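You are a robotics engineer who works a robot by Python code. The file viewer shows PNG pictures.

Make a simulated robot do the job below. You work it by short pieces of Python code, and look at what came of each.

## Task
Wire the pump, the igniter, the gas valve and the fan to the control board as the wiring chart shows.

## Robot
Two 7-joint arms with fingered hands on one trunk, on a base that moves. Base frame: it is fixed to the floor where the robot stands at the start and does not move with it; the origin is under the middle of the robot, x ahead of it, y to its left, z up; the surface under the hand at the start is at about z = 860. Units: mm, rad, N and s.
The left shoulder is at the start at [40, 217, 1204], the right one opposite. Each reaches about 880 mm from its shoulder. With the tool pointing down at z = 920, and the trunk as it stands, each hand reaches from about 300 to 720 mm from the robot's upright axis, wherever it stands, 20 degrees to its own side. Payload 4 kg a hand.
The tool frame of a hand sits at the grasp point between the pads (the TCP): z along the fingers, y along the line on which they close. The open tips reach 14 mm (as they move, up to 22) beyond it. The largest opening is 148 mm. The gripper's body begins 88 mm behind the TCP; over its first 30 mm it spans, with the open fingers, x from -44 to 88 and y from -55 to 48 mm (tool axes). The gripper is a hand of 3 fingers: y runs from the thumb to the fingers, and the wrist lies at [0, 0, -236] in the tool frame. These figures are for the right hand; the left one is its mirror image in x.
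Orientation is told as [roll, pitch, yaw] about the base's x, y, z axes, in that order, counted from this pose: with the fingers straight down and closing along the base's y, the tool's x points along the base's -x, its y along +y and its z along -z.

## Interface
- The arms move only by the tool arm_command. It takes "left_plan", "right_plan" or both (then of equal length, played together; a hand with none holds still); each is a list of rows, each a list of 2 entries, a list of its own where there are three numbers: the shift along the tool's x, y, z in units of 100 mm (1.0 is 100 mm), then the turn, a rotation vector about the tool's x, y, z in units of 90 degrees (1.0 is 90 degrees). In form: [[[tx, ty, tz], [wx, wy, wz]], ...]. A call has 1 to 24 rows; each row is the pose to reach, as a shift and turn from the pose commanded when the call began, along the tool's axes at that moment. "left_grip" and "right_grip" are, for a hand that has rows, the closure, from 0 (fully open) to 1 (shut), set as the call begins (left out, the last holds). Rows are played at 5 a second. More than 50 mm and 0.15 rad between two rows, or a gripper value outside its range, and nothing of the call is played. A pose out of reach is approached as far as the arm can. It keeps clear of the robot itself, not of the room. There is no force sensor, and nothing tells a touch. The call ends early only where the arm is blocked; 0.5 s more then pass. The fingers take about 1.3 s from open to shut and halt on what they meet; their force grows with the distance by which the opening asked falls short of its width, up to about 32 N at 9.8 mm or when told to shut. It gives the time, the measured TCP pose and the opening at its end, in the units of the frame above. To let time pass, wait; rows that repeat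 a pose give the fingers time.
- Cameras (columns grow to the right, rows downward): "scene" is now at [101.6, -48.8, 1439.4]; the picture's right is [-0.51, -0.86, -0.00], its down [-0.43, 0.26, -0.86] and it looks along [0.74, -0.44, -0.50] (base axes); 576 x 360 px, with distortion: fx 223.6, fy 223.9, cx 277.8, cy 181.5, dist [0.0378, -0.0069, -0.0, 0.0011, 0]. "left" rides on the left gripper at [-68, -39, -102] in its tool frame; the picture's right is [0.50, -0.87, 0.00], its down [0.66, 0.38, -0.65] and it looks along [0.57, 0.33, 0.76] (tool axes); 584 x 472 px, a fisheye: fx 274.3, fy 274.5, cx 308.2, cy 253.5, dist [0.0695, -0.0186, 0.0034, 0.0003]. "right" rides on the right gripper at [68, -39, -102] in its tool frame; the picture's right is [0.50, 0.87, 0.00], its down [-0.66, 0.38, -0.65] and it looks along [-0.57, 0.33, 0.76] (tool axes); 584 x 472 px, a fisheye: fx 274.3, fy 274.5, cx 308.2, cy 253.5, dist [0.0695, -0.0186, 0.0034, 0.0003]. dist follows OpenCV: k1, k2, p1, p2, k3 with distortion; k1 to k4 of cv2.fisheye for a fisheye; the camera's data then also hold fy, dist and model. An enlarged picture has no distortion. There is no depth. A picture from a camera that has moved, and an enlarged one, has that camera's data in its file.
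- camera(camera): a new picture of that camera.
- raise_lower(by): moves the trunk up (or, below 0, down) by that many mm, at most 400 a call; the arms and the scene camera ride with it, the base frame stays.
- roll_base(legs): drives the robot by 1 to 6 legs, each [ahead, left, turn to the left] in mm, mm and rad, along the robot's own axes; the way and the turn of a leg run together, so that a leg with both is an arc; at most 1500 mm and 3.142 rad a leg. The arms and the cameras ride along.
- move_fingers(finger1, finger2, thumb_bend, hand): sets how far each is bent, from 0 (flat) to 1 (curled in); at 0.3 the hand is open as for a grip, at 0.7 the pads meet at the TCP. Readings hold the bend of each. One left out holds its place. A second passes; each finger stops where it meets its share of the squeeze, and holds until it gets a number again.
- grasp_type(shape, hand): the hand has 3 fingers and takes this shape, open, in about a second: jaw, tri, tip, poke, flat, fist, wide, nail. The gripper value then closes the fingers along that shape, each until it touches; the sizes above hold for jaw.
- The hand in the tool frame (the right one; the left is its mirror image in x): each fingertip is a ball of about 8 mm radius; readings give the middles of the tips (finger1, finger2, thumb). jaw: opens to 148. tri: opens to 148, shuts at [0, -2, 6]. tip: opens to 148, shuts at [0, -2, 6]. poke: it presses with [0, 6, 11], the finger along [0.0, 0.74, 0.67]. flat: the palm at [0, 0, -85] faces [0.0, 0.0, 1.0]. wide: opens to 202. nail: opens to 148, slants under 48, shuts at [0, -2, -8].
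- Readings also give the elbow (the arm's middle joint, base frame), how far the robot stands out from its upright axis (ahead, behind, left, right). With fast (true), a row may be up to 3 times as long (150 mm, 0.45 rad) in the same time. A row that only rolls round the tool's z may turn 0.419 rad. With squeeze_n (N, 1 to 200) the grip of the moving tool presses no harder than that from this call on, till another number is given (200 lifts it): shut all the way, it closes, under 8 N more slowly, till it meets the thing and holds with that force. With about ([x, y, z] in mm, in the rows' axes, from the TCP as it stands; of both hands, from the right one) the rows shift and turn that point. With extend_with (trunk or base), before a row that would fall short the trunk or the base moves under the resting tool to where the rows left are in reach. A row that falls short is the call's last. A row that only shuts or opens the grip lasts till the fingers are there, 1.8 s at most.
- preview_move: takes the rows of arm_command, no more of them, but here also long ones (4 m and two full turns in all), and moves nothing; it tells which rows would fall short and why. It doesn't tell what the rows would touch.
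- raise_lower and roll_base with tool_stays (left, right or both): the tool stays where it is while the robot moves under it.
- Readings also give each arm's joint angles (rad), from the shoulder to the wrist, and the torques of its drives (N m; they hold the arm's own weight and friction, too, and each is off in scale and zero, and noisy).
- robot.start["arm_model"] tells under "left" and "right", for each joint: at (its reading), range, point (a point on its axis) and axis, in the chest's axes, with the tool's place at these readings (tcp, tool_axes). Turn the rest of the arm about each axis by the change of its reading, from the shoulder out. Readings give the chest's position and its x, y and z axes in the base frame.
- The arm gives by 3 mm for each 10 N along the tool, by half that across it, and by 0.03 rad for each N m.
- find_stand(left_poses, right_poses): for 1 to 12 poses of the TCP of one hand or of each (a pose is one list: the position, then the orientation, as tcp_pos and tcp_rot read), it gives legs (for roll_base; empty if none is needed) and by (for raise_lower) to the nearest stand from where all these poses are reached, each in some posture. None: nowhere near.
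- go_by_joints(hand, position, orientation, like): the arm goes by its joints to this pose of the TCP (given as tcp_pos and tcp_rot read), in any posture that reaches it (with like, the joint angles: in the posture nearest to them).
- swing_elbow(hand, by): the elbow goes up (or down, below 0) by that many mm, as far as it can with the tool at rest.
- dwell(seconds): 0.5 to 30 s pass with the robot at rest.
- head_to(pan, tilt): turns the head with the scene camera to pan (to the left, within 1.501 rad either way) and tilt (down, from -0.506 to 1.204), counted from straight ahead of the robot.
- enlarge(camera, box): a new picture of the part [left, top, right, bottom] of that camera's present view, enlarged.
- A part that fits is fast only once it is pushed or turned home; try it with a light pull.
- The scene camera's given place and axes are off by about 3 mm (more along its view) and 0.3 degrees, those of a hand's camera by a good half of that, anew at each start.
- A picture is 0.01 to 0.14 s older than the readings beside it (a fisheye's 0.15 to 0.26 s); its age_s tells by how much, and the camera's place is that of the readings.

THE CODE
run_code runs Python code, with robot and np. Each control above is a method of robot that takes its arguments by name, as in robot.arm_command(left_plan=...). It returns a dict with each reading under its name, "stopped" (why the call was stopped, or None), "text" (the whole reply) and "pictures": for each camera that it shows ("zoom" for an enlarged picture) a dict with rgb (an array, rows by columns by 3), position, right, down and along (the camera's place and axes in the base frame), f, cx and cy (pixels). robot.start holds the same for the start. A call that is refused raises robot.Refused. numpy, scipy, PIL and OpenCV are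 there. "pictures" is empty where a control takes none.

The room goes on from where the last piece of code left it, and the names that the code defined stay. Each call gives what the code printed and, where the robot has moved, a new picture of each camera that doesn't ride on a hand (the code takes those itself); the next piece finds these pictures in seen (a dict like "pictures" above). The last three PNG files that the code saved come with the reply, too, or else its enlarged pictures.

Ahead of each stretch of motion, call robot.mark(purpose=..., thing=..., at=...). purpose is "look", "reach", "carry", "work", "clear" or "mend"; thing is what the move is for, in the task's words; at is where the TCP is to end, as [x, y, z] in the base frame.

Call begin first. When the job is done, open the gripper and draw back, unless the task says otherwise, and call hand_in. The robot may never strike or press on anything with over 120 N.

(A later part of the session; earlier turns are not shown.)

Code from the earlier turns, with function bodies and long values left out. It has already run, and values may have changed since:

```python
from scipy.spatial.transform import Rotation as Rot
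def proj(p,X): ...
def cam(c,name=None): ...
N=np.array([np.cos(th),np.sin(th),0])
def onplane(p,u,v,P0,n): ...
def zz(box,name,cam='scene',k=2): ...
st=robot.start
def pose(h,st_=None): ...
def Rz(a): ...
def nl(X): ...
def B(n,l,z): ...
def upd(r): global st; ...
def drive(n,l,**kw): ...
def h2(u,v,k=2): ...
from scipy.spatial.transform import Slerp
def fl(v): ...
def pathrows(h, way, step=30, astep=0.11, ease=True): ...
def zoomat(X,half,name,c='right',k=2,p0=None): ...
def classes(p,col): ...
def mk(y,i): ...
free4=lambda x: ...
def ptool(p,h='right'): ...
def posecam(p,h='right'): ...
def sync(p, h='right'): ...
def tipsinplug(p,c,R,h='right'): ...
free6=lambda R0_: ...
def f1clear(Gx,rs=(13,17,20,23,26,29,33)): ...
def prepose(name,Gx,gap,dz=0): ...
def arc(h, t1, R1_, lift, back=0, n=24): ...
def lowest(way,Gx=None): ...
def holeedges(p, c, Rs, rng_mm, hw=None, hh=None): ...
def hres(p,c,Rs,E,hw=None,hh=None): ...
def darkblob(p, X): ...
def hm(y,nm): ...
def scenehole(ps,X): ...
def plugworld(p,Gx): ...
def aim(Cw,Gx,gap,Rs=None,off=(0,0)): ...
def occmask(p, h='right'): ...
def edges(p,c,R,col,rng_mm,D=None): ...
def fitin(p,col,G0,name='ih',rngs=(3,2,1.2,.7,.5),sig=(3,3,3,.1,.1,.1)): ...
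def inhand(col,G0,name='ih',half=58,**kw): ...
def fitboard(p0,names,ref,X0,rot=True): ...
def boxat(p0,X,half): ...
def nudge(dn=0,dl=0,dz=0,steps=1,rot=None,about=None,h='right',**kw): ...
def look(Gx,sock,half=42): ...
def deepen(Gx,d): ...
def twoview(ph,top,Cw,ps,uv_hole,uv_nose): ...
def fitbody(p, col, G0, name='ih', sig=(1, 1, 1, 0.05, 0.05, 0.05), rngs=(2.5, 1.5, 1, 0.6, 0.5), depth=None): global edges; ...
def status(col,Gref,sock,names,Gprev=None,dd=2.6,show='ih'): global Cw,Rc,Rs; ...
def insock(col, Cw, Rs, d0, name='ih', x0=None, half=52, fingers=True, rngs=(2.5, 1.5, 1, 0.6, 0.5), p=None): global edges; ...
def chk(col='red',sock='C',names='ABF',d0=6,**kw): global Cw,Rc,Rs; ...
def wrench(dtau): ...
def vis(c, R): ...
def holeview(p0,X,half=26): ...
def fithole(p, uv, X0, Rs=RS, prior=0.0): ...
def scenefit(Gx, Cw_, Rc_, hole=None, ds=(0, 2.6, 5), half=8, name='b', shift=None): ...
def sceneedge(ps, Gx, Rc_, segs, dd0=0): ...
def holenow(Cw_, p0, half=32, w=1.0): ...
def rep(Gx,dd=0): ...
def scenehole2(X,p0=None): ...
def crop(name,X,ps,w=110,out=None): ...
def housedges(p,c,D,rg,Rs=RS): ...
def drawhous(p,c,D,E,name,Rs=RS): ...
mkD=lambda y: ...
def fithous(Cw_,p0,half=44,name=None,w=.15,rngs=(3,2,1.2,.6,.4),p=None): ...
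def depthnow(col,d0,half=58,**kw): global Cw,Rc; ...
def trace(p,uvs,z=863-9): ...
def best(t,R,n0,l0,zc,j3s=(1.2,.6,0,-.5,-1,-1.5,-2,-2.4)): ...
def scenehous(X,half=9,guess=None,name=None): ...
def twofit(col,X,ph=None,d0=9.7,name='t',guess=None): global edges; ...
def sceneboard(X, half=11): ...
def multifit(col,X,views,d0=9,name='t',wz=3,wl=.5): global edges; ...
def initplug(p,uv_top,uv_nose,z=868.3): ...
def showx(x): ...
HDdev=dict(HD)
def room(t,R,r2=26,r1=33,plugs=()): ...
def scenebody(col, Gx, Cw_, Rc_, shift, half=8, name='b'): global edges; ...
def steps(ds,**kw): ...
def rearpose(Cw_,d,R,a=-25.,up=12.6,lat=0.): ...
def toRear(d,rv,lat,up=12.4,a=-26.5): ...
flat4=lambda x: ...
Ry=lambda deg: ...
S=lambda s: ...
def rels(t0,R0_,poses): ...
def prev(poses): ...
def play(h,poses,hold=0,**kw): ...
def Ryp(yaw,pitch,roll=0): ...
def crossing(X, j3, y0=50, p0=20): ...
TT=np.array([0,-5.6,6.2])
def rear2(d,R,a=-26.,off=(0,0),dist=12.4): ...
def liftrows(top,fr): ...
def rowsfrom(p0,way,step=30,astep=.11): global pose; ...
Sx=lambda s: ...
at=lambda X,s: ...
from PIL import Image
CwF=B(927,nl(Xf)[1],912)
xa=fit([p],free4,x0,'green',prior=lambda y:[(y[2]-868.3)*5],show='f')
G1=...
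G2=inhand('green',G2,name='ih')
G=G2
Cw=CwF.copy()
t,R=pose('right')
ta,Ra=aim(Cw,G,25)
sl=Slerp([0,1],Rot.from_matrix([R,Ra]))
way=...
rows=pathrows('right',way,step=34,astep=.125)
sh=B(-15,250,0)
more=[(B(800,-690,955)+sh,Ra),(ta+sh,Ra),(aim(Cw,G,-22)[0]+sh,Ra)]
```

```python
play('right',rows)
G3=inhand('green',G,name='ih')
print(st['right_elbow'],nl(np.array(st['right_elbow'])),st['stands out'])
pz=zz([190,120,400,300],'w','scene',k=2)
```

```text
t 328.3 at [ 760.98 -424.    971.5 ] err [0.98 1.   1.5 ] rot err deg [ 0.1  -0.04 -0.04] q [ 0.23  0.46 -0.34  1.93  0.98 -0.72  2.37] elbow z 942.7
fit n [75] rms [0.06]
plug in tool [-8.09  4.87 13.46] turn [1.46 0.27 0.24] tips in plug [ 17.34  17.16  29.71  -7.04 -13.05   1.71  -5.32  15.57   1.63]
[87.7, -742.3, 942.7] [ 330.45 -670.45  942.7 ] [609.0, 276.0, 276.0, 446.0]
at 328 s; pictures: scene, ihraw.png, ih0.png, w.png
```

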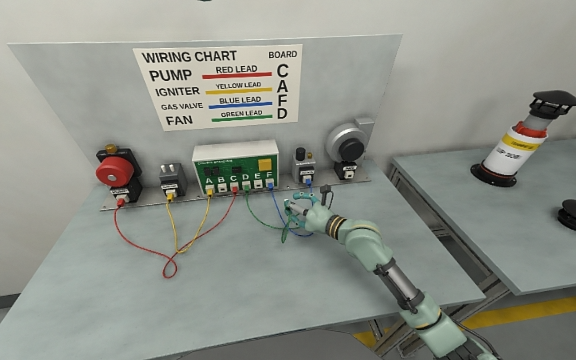

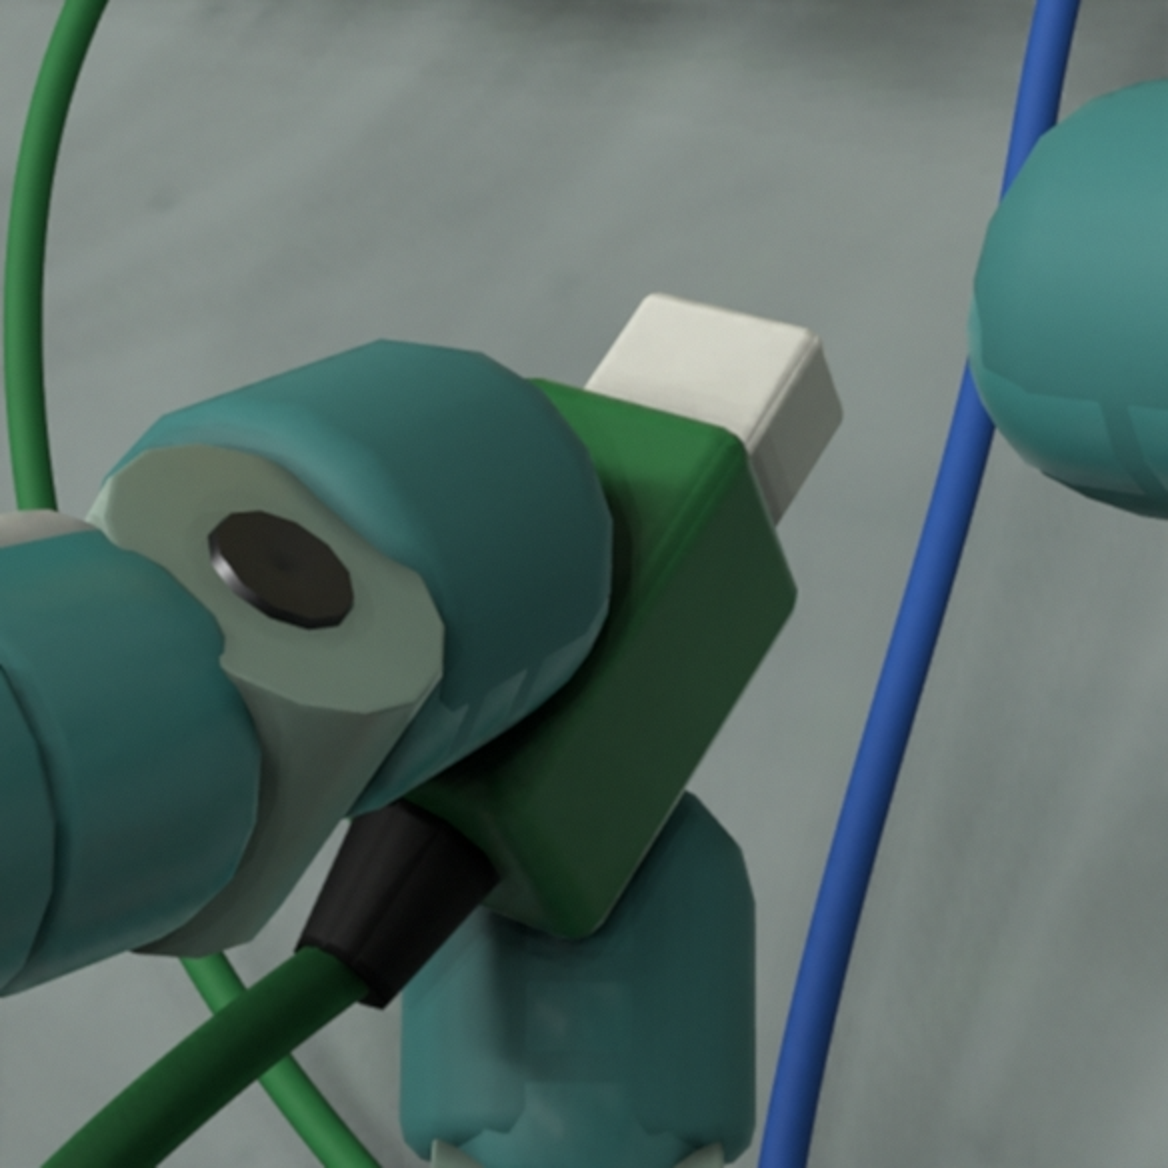

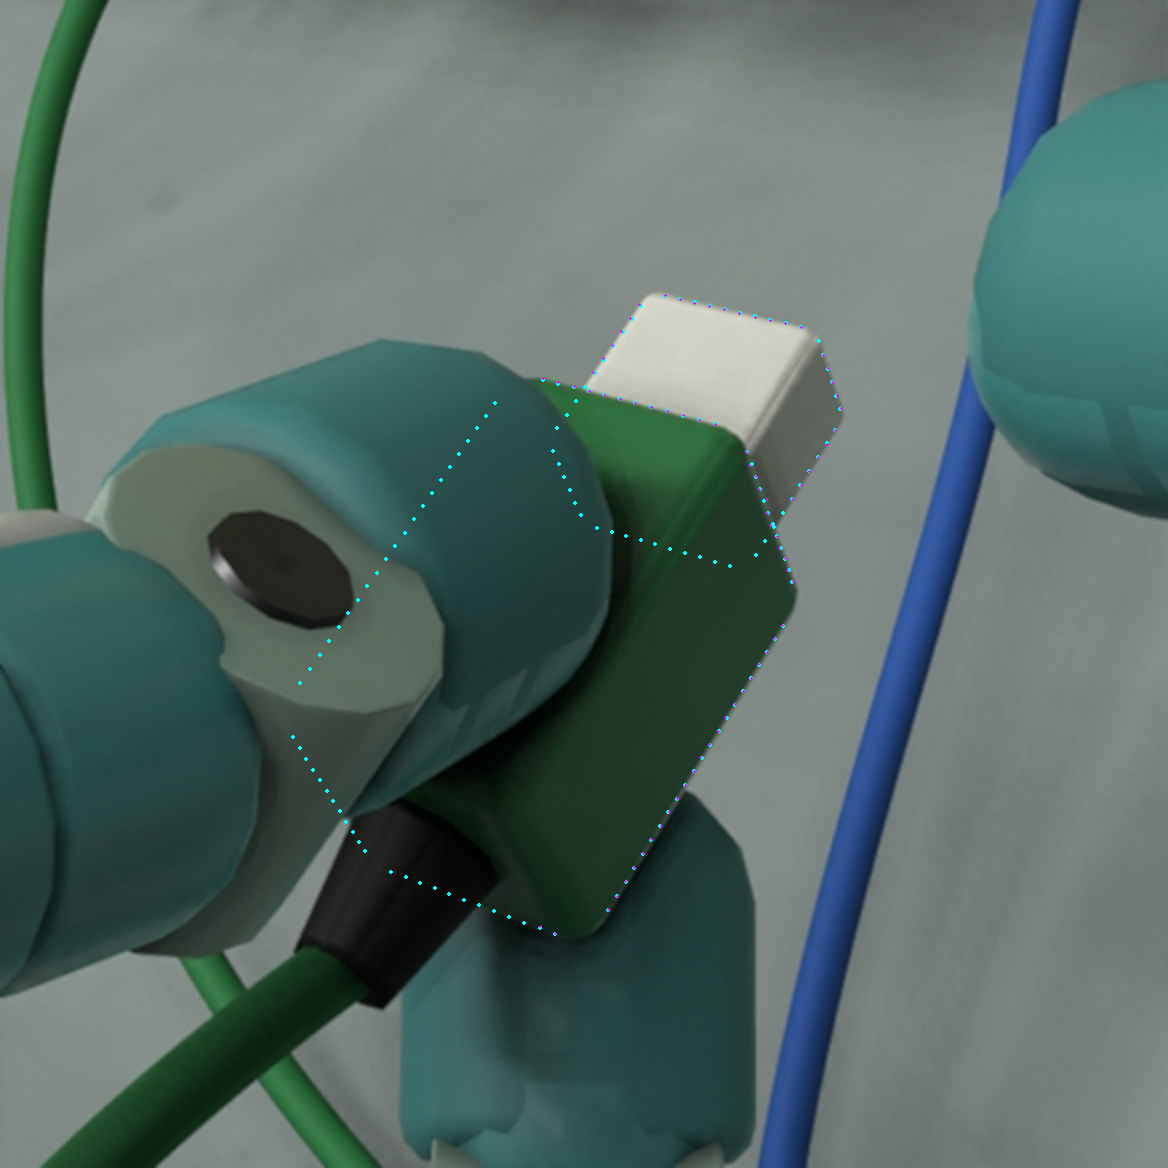

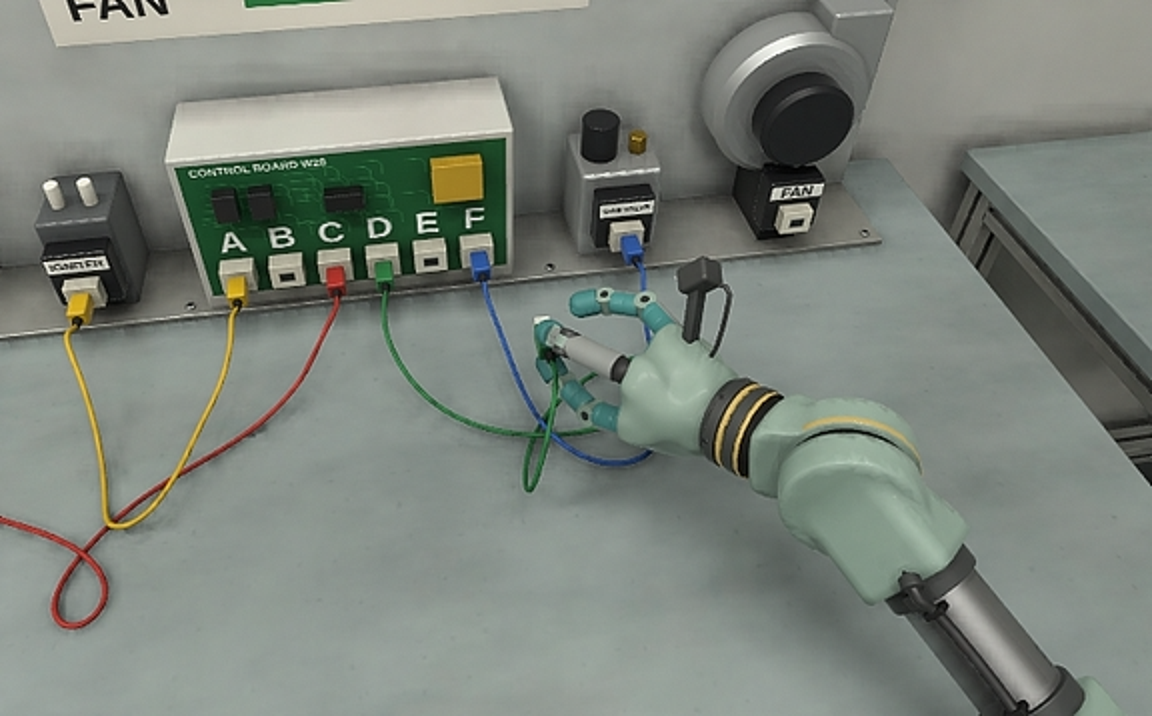

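```python
p0=robot.camera(camera='scene')['pictures']['scene']
for X in [(345,-920,940),(345,-1000,900),(280,-1000,880),(420,-1000,880),(204,-830,300),(450,-800,861)]:
    print(X,proj(p0,B(*X))[0])
pz=zz([380,230,576,360],'w','scene',k=2)
pl=cam('left','l');print(nl(np.array(st['left_tcp_pos'])))
import os;print(sorted([f for f in os.listdir('.') if f.endswith('.png')]))
```

```text
(345, -920, 940) [577.93 338.33]
(345, -1000, 900) [594.21 337.56]
(280, -1000, 880) [623.81 378.85]
(420, -1000, 880) [549.09 303.64]
(204, -830, 300) [436.95 451.38]
(450, -800, 861) [459.19 305.48]
[ 499.29 -345.56 1487.9 ]
['AB.png', 'Rblue.png', 'Rg.png', 'Rleads.png', 'Rpi.png', 'Rr.png', 'Ry.png', 'a.png', 'a0.png', 'a1.png', 'a2.png', 'a3.png', 'all.png', 'araw.png', 'b.png', 'b0.png', 'b1.png', 'b10.png', 'b2.png', 'b20.png', 'b3.png', 'blue.png', 'board.png', 'brd1.png', 'c0.png', 'chart.png', 'craw.png', 'crop.png', 'crop2.png', 'f0.png', 'fa0.png', 'fan.png', 'fb0.png', 'fz.png', 'fz2.png', 'fz3.png', 'fz4.png', 'fz5.png', 'g0.png', 'g10.png', 'g2.png', 'g20.png', 'gf.png', 'gf1.png', 'graw.png', 'green.png', 'h.png', 'hA.png', 'hB.png', 'hC.png', 'hF.png', 'ih0.png', 'ih10.png', 'ih1raw.png', 'ih2.png', 'ihraw.png', 'l.png', 'left.png', 'lh.png', 'lr.png', 'ls.png', 'pi.png', 'pi1.png', 'r.png', 'r0.png', 'r1c.png', 'r1d.png', 'r1h.png', 'r1s.png', 'r2c.png', 'rh.png', 'right.png', 'rraw.png', 'ry.png', 's.png', 'sC.png', 'sc.png', 'scene.png', 't0.png', 't1.png', 'th.png', 'uA0.png', 'uC0.png', 'ugas0.png', 'uign0.png', 'upump0.png', 'v.png', 'v0.png', 'w.png', 'y2.png', 'yel.png']
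at 328 s; pictures: w.png, l.png
```

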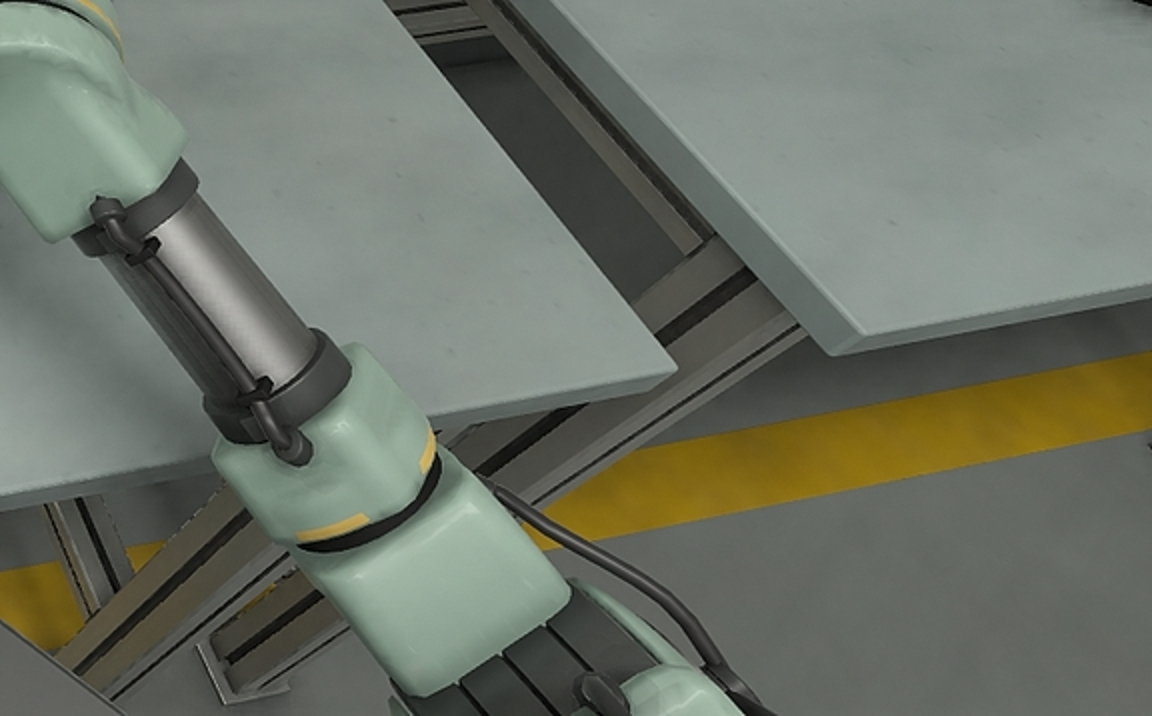

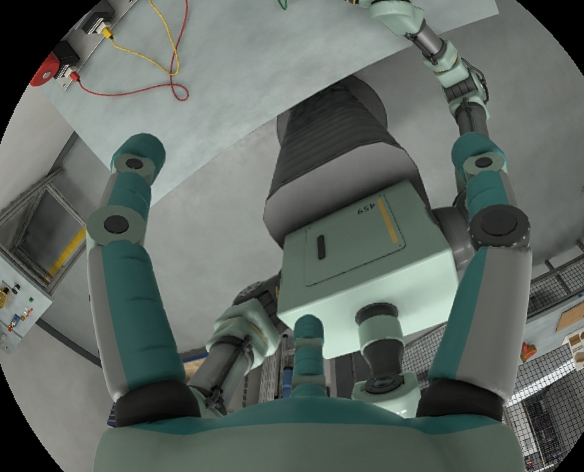

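```python
for X in [(345,-920,940),(345,-1000,900),(204,-830,0),(204,-830,450),(0,-830,0),(204,-1100,0),(204,-1100,450),(-100,-1000,450),(400,-1100,450)]:
    print(X,proj(pl,B(*X))[0])
pz=zz([400,0,584,200],'l','left',k=2)
```

```text
(345, -920, 940) [539.31  57.71]
(345, -1000, 900) [550.29  49.13]
(204, -830, 0) [412.29  74.14]
(204, -830, 450) [447.75  85.74]
(0, -830, 0) [424.78 106.56]
(204, -1100, 0) [453.85  57.01]
(204, -1100, 450) [500.19  65.37]
(-100, -1000, 450) [495.94 134.81]
(400, -1100, 450) [487.2   20.86]
at 328 s; pictures: l.png
```

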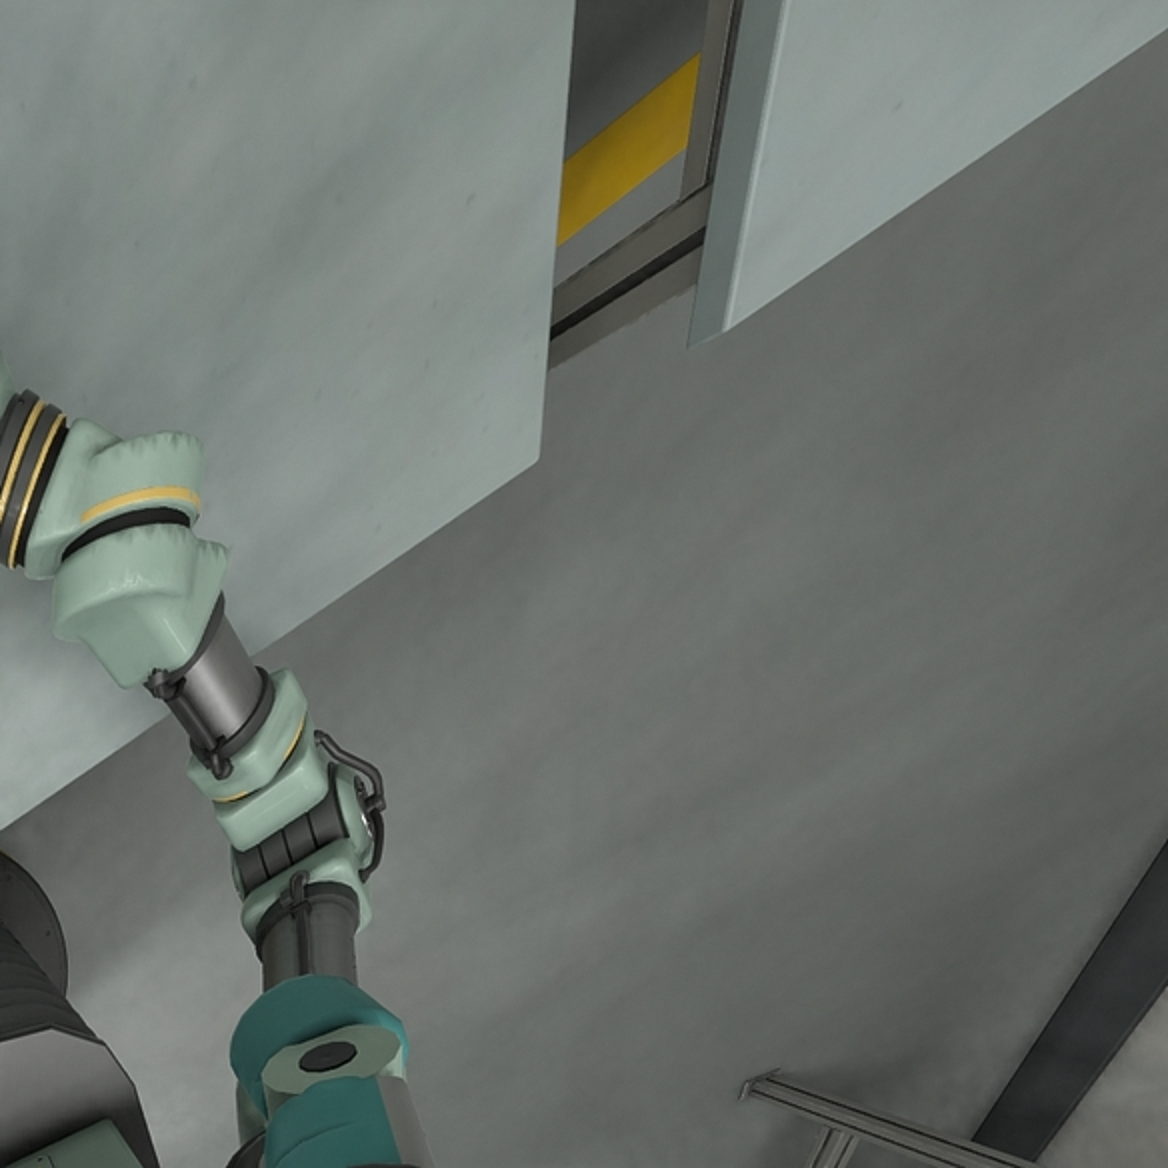

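```python
G=G3
drive(200,-548)
t,R=pose('right');print(nl(t))
G3=inhand('green',G,name='ih')
Rc=robot.camera(camera='right')['pictures']['right']
Image.fromarray(Rc['rgb']).resize((1168,944)).save('r.png')
pz=zz([110,110,330,290],'w','scene',k=2)
p=zoomat(Cw,40,'v','right',p0=Rc)
```

```text
base [ 196.29 -549.81    0.  ] -19.652452372987238
[ 771.29 -672.41  971.3 ]
fit n [75] rms [0.08]
plug in tool [-8.06  4.83 13.42] turn [-0.03 -0.41 -0.1 ] tips in plug [ 17.54  17.12  29.58  -6.98 -13.13   1.75  -5.3   15.5    1.67]
at 331 s; pictures: scene, r.png, w.png, v.png
```

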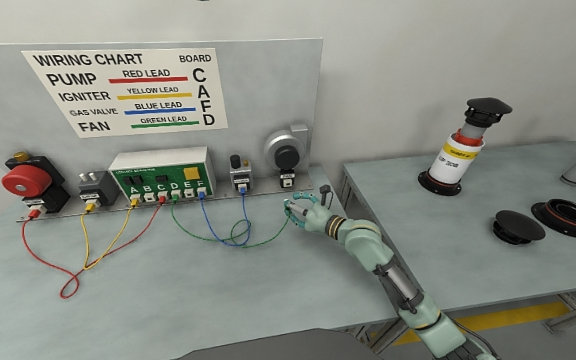

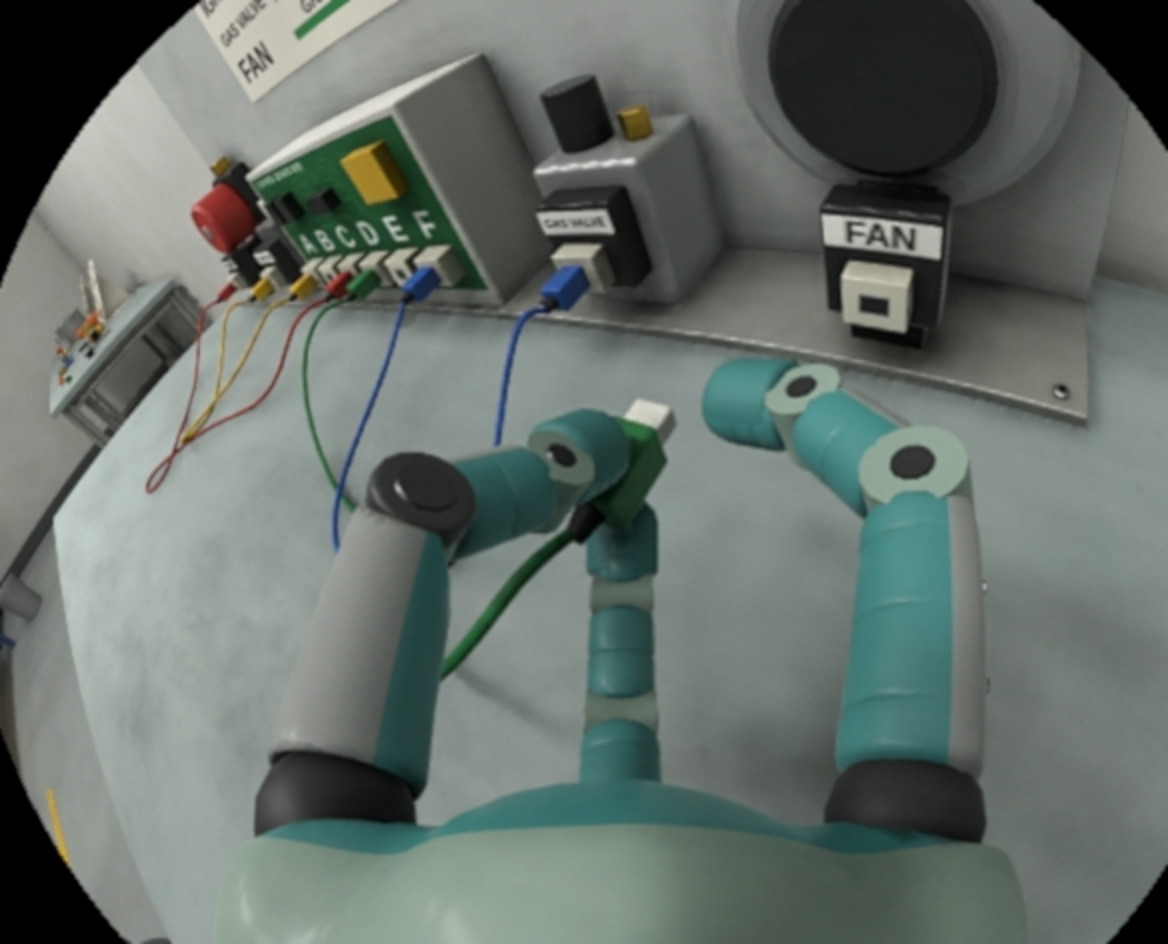

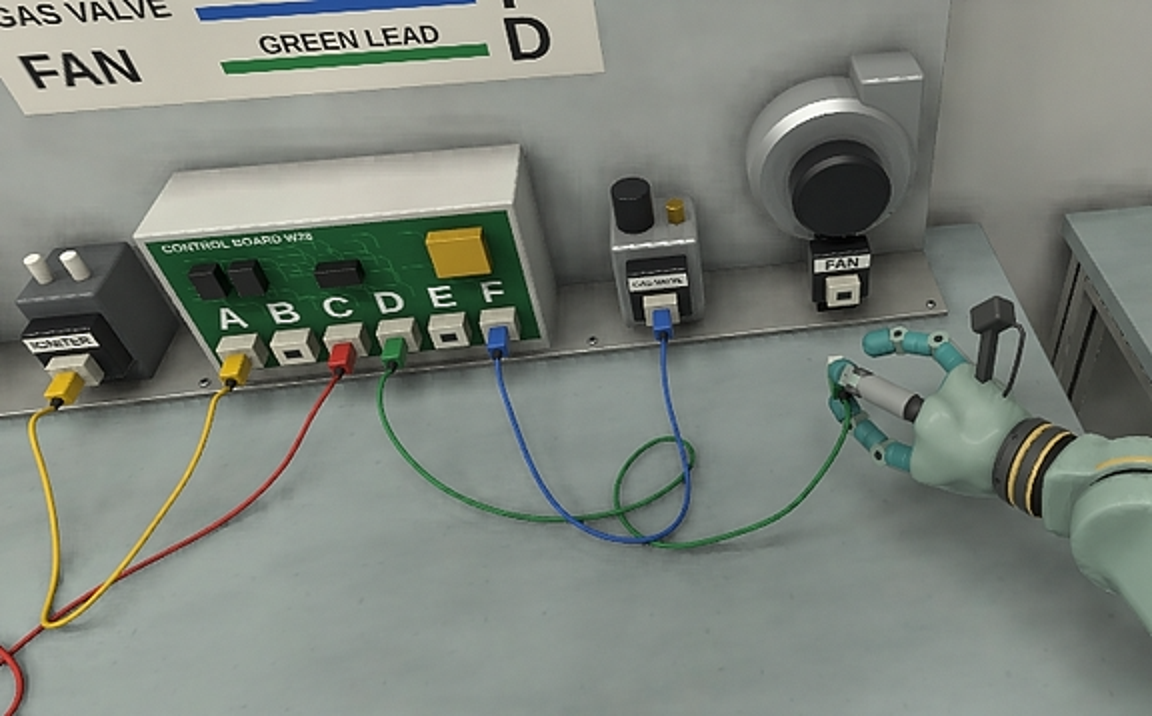

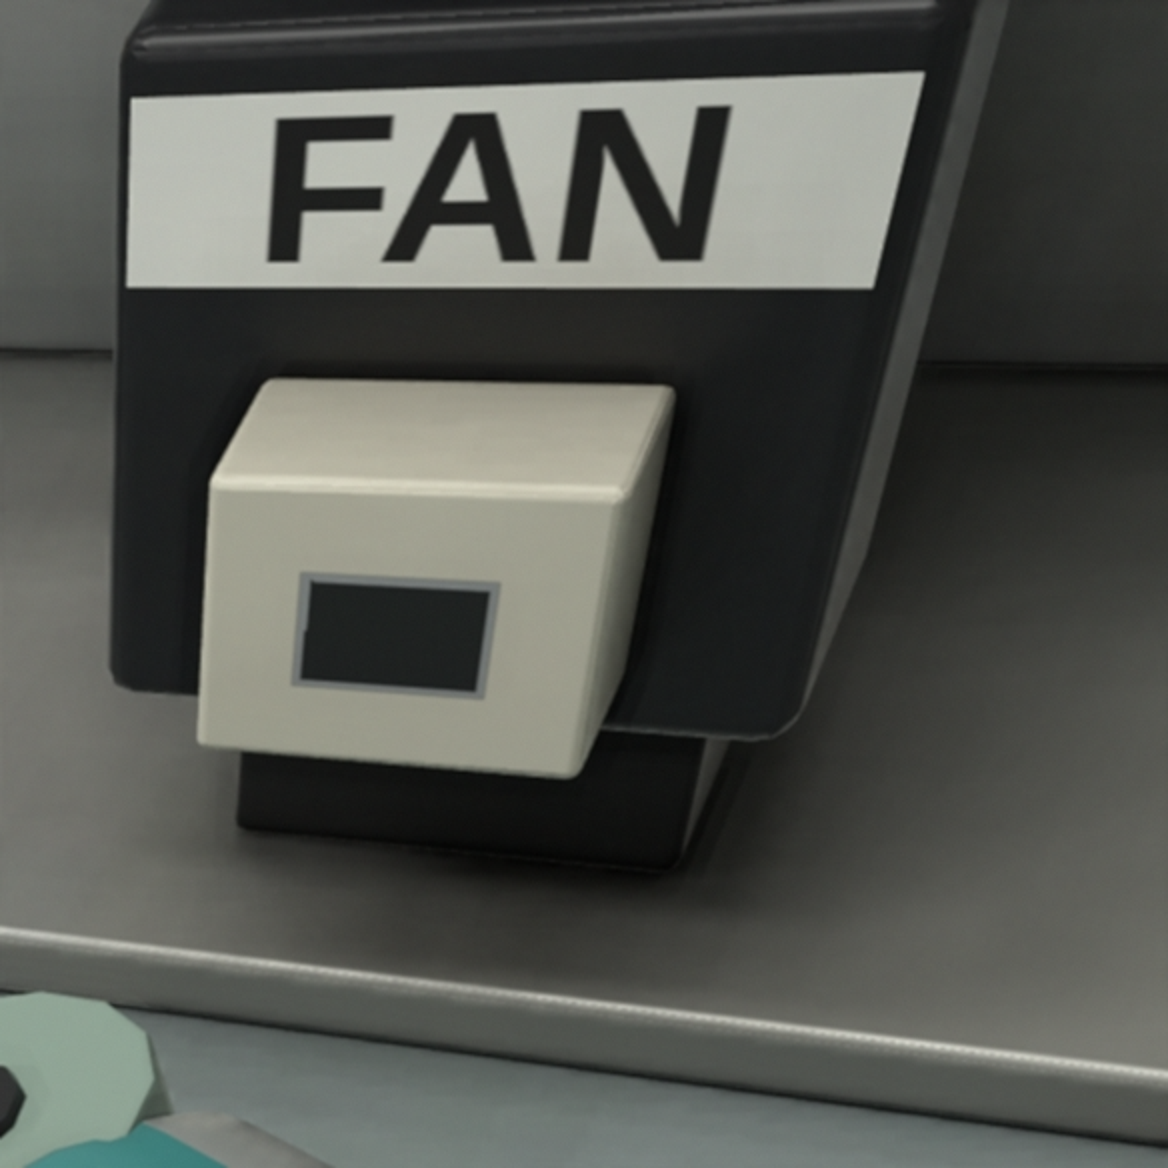

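```python
G=G3
Cw=onplane(p,*h2(396,636),B(927,0,0),N);print(nl(Cw))
Cw=fithous(Cw,Rc,half=34,name='h');sync(Rc)
ta,Ra=aim(Cw,G,20)
rows=pathrows('right',[(ta+B(-38,5,10),Ra),(ta,Ra)],step=24);print(len(rows))
if abs(nl(Cw)[0]-927)<6 and abs(Cw[2]-912)<5 and prev(rows):
    play('right',rows)
    G3=inhand('green',G,name='ih')
    Rc=robot.camera(camera='right')['pictures']['right']
    Cw=fithous(Cw,Rc,name='h');rep(G3)
```

```text
[ 927.   -694.54  912.23]
housing n 124 rms 0.086 [ 926.31 -694.33  912.77] moved [-0.69  0.21  0.55]
7
every row is in reach
t 333.9 at [ 875.78 -702.34  925.5 ] err [-0.63  0.53  0.75] rot err deg [ 0.23 -0.06  0.03] q [ 0.52  0.5  -0.56  1.4   1.44 -0.45  1.83] elbow z 988.2
fit n [71] rms [0.07]
plug in tool [-8.22  4.94 13.6 ] turn [ 0.65 -0.1  -0.25] tips in plug [ 17.44  17.76  29.46  -6.99 -12.91   2.01  -5.45  15.72   1.6 ]
housing n 93 rms 0.041 [ 927.68 -694.75  913.32] moved [ 1.38 -0.42  0.55]
nose - hole [-20.39   0.31   0.32] turn [ 0.89  0.21 -0.11]
at 334 s; pictures: scene, ihraw.png, ih0.png, h.png
```

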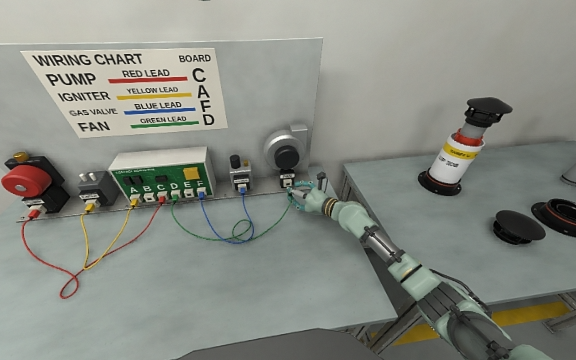

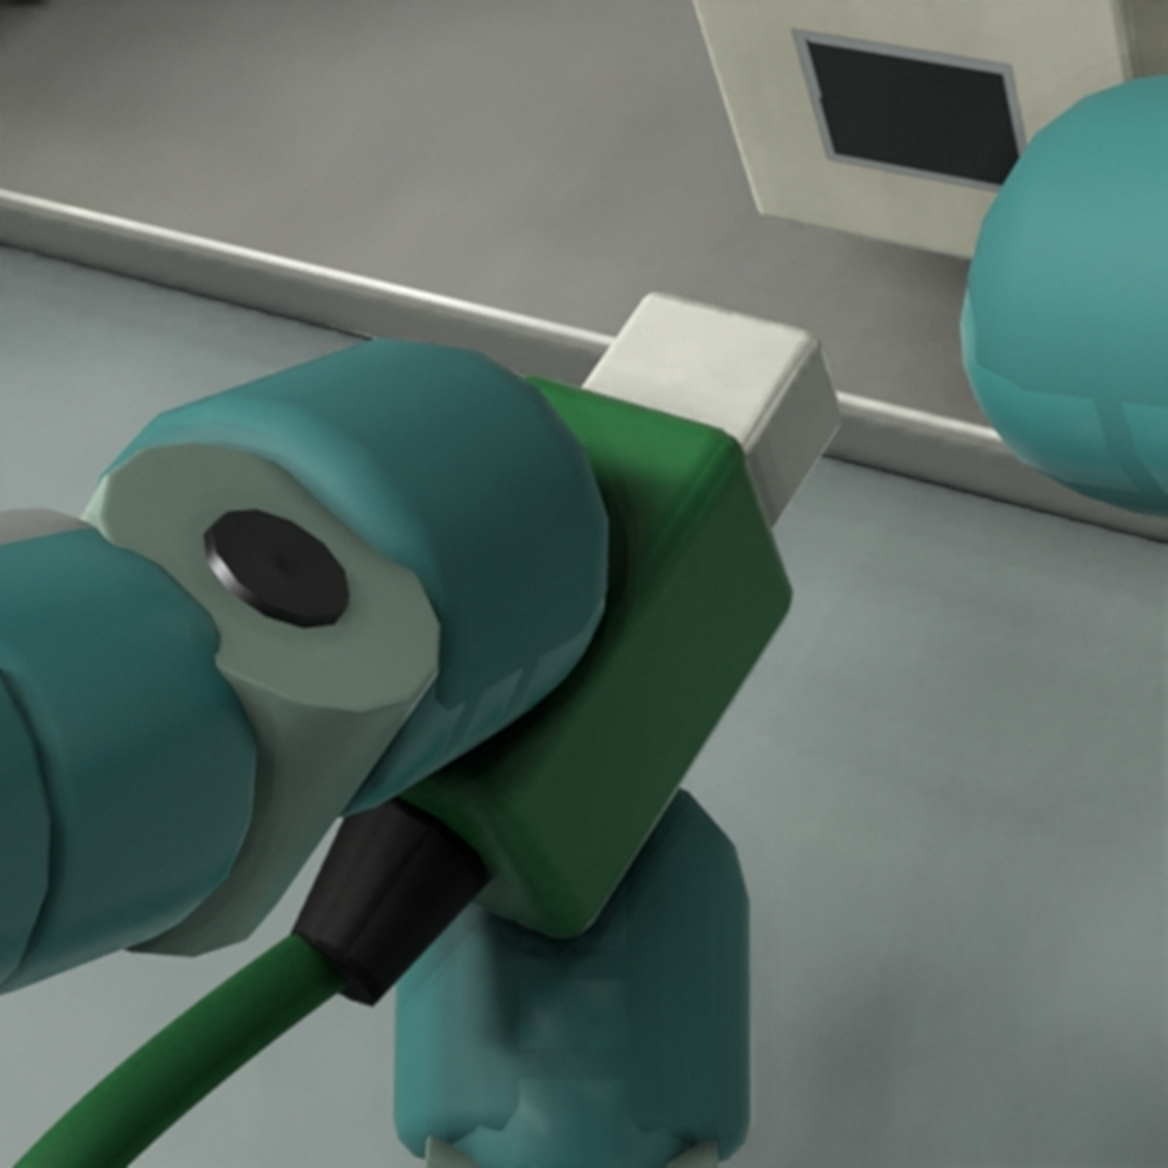

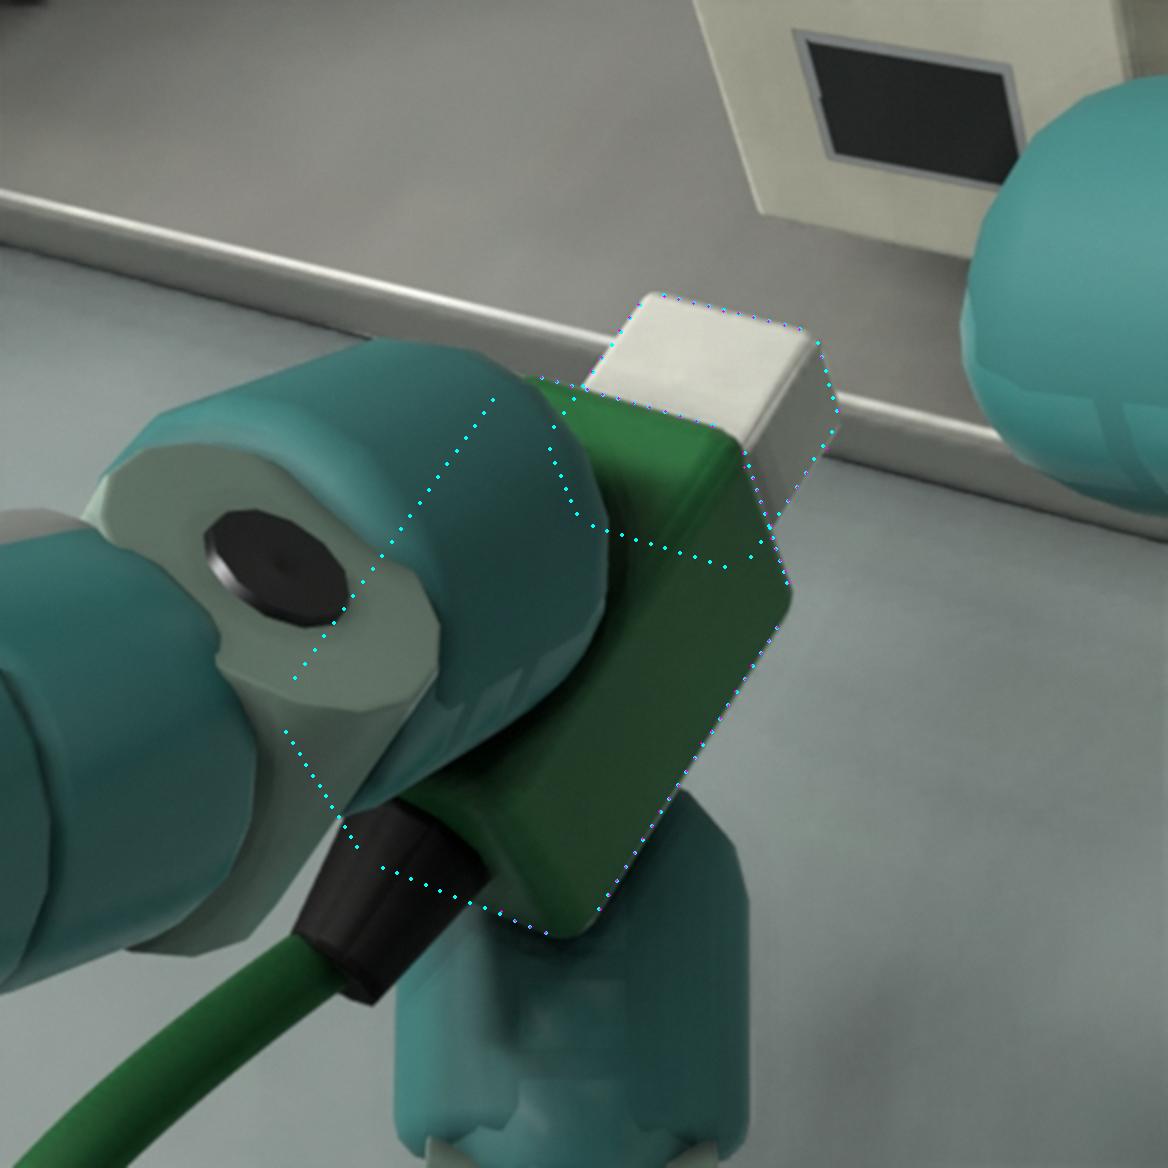

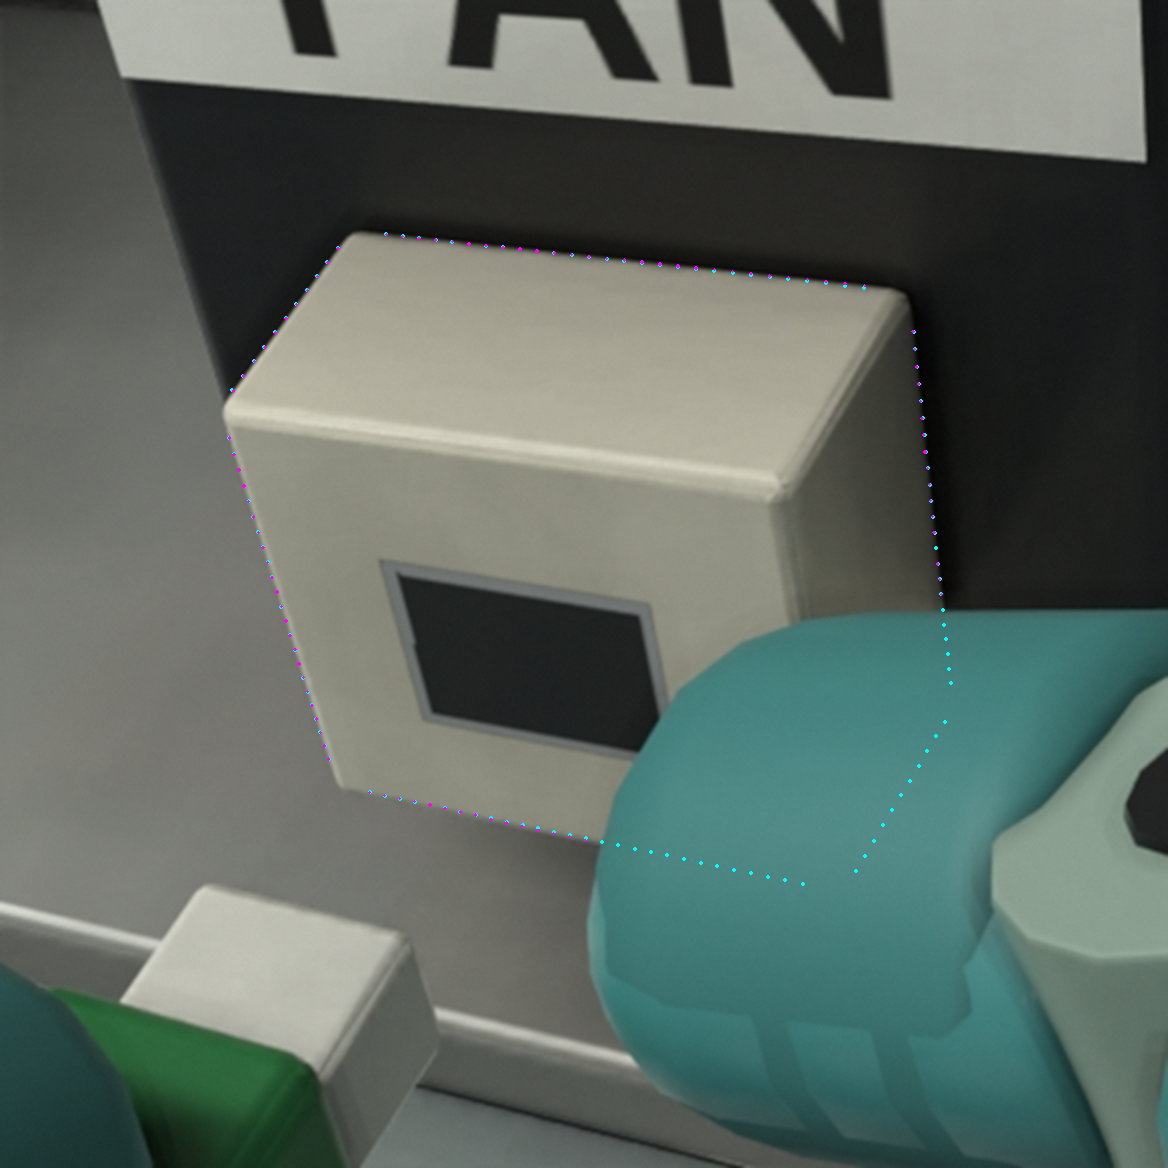

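```python
G=G3
robot.mark(purpose='work',thing='green lead plug into the fan socket',at=fl(aim(Cw,G,-10)[0]))
steps([(11,-0.3,-0.3),(18.2,-0.3,-0.3)])
G3=inhand('green',G,name='ih')
Rc=robot.camera(camera='right')['pictures']['right']
Cw=fithous(Cw,Rc,name=None);e=rep(G3)
tq0=np.array(st['right_joint torques'])
```

```text
t 334.9 at [ 894.06 -702.45  924.4 ] err [ 0.08  0.2  -0.8 ] rot err deg [0. 0. 0.] q [ 0.57  0.47 -0.57  1.31  1.53 -0.46  1.72] elbow z 996.1
fit n [78] rms [0.07]
plug in tool [-8.3   5.01 13.66] turn [-0.07 -0.82  1.02] tips in plug [ 18.15  17.52  29.25  -7.21 -12.67   2.12  -5.16  15.93   1.72]
housing n 62 rms 0.078 [ 927.29 -695.75  912.23] moved [-0.4  -1.   -1.08]
nose - hole [-1.76  1.58  0.5 ] turn [ 0.76 -0.8  -0.84]
at 335 s; pictures: scene, ihraw.png, ih0.png
```

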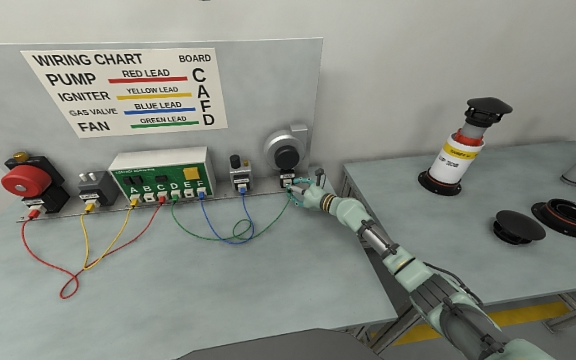

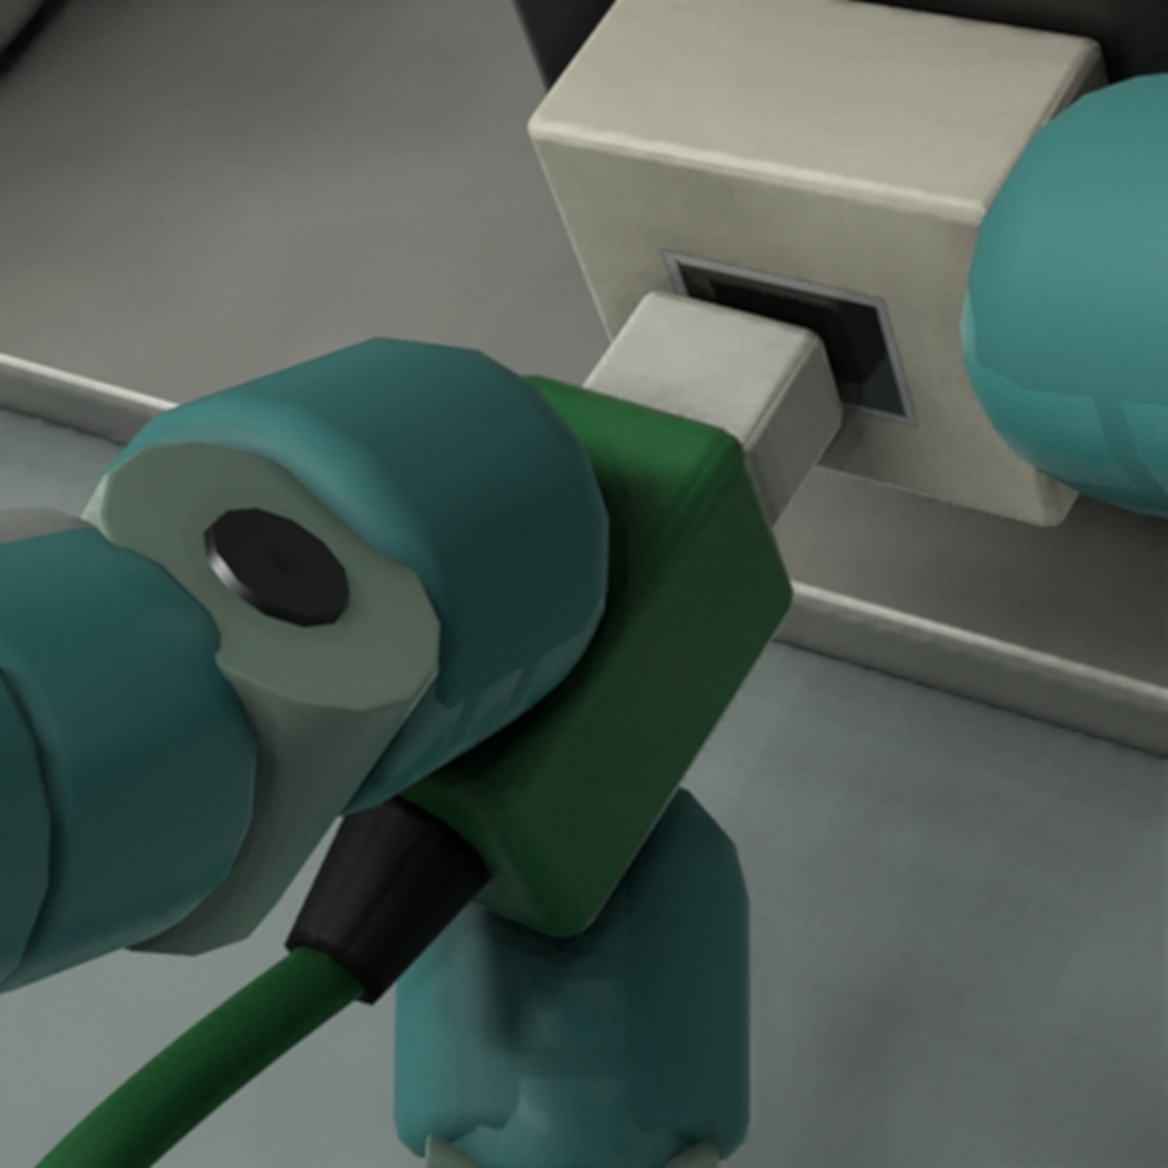

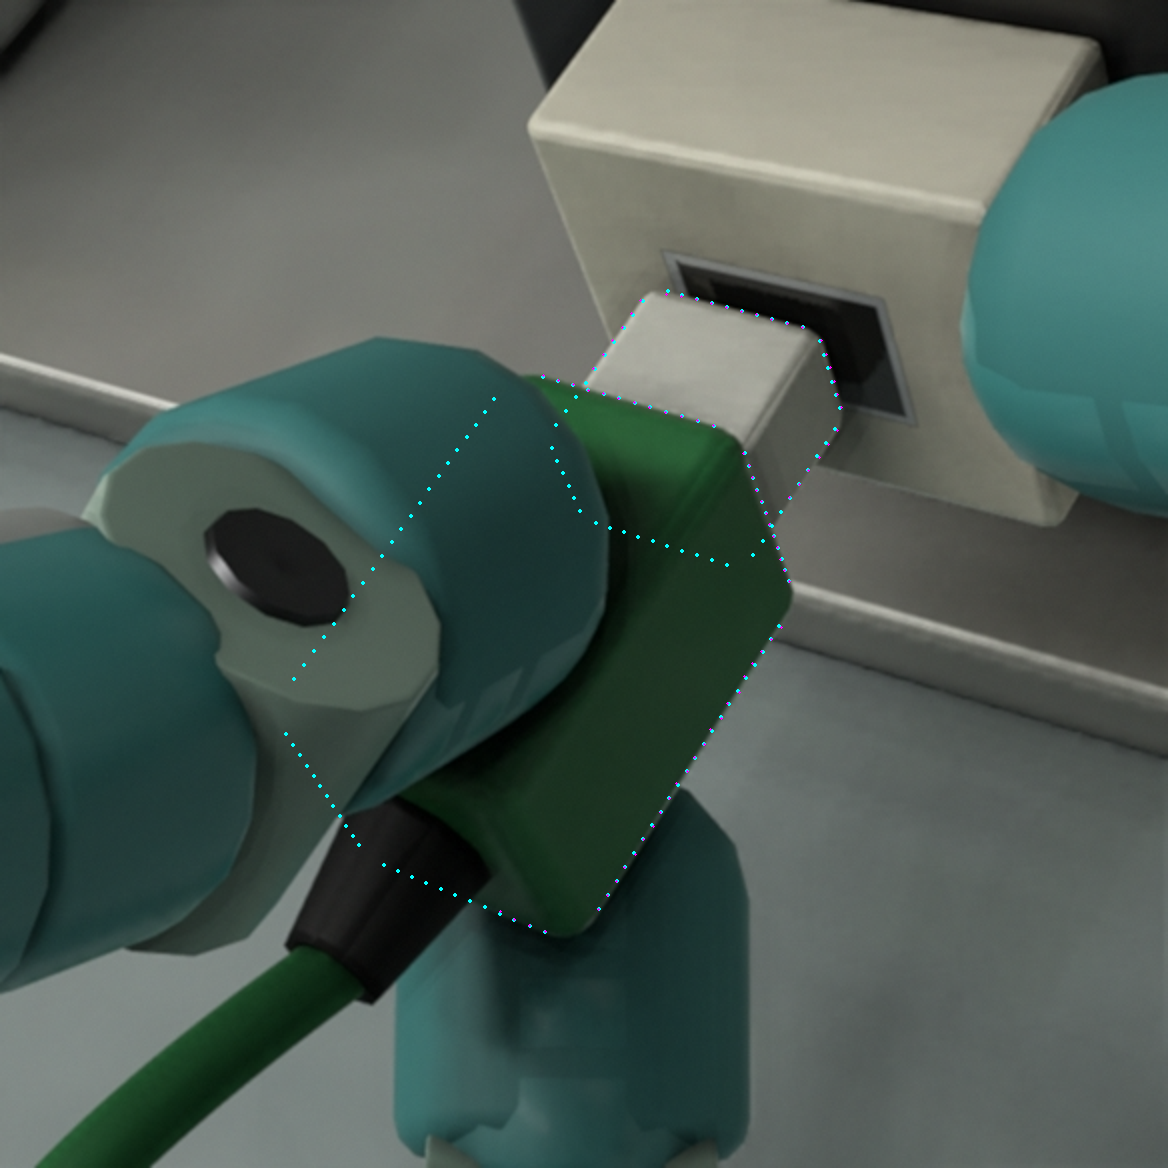

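```python
G=G3
steps([(0.6,-1.5,-0.4)])
G3=inhand('green',G,name='ih')
Rc=robot.camera(camera='right')['pictures']['right']
Cw=fithous(Cw,Rc,name=None);e=rep(G3)
tq0=np.array(st['right_joint torques'])
```

```text
t 335.6 at [ 895.31 -704.76  923.1 ] err [ 0.64 -0.82 -0.9 ] rot err deg [ 0.07 -0.01  0.04] q [ 0.57  0.47 -0.57  1.3   1.55 -0.46  1.71] elbow z 993.8
fit n [78] rms [0.07]
plug in tool [-8.25  4.97 13.55] turn [ 0.09 -0.02 -0.08] tips in plug [ 18.21  17.5   29.16  -7.12 -12.76   2.09  -5.11  15.84   1.64]
housing n 58 rms 0.090 [ 928.14 -696.19  911.73] moved [ 0.85 -0.44 -0.5 ]
nose - hole [-1.52  0.84  0.22] turn [ 0.91 -0.55 -0.96]
at 336 s; pictures: scene, ihraw.png, ih0.png
```

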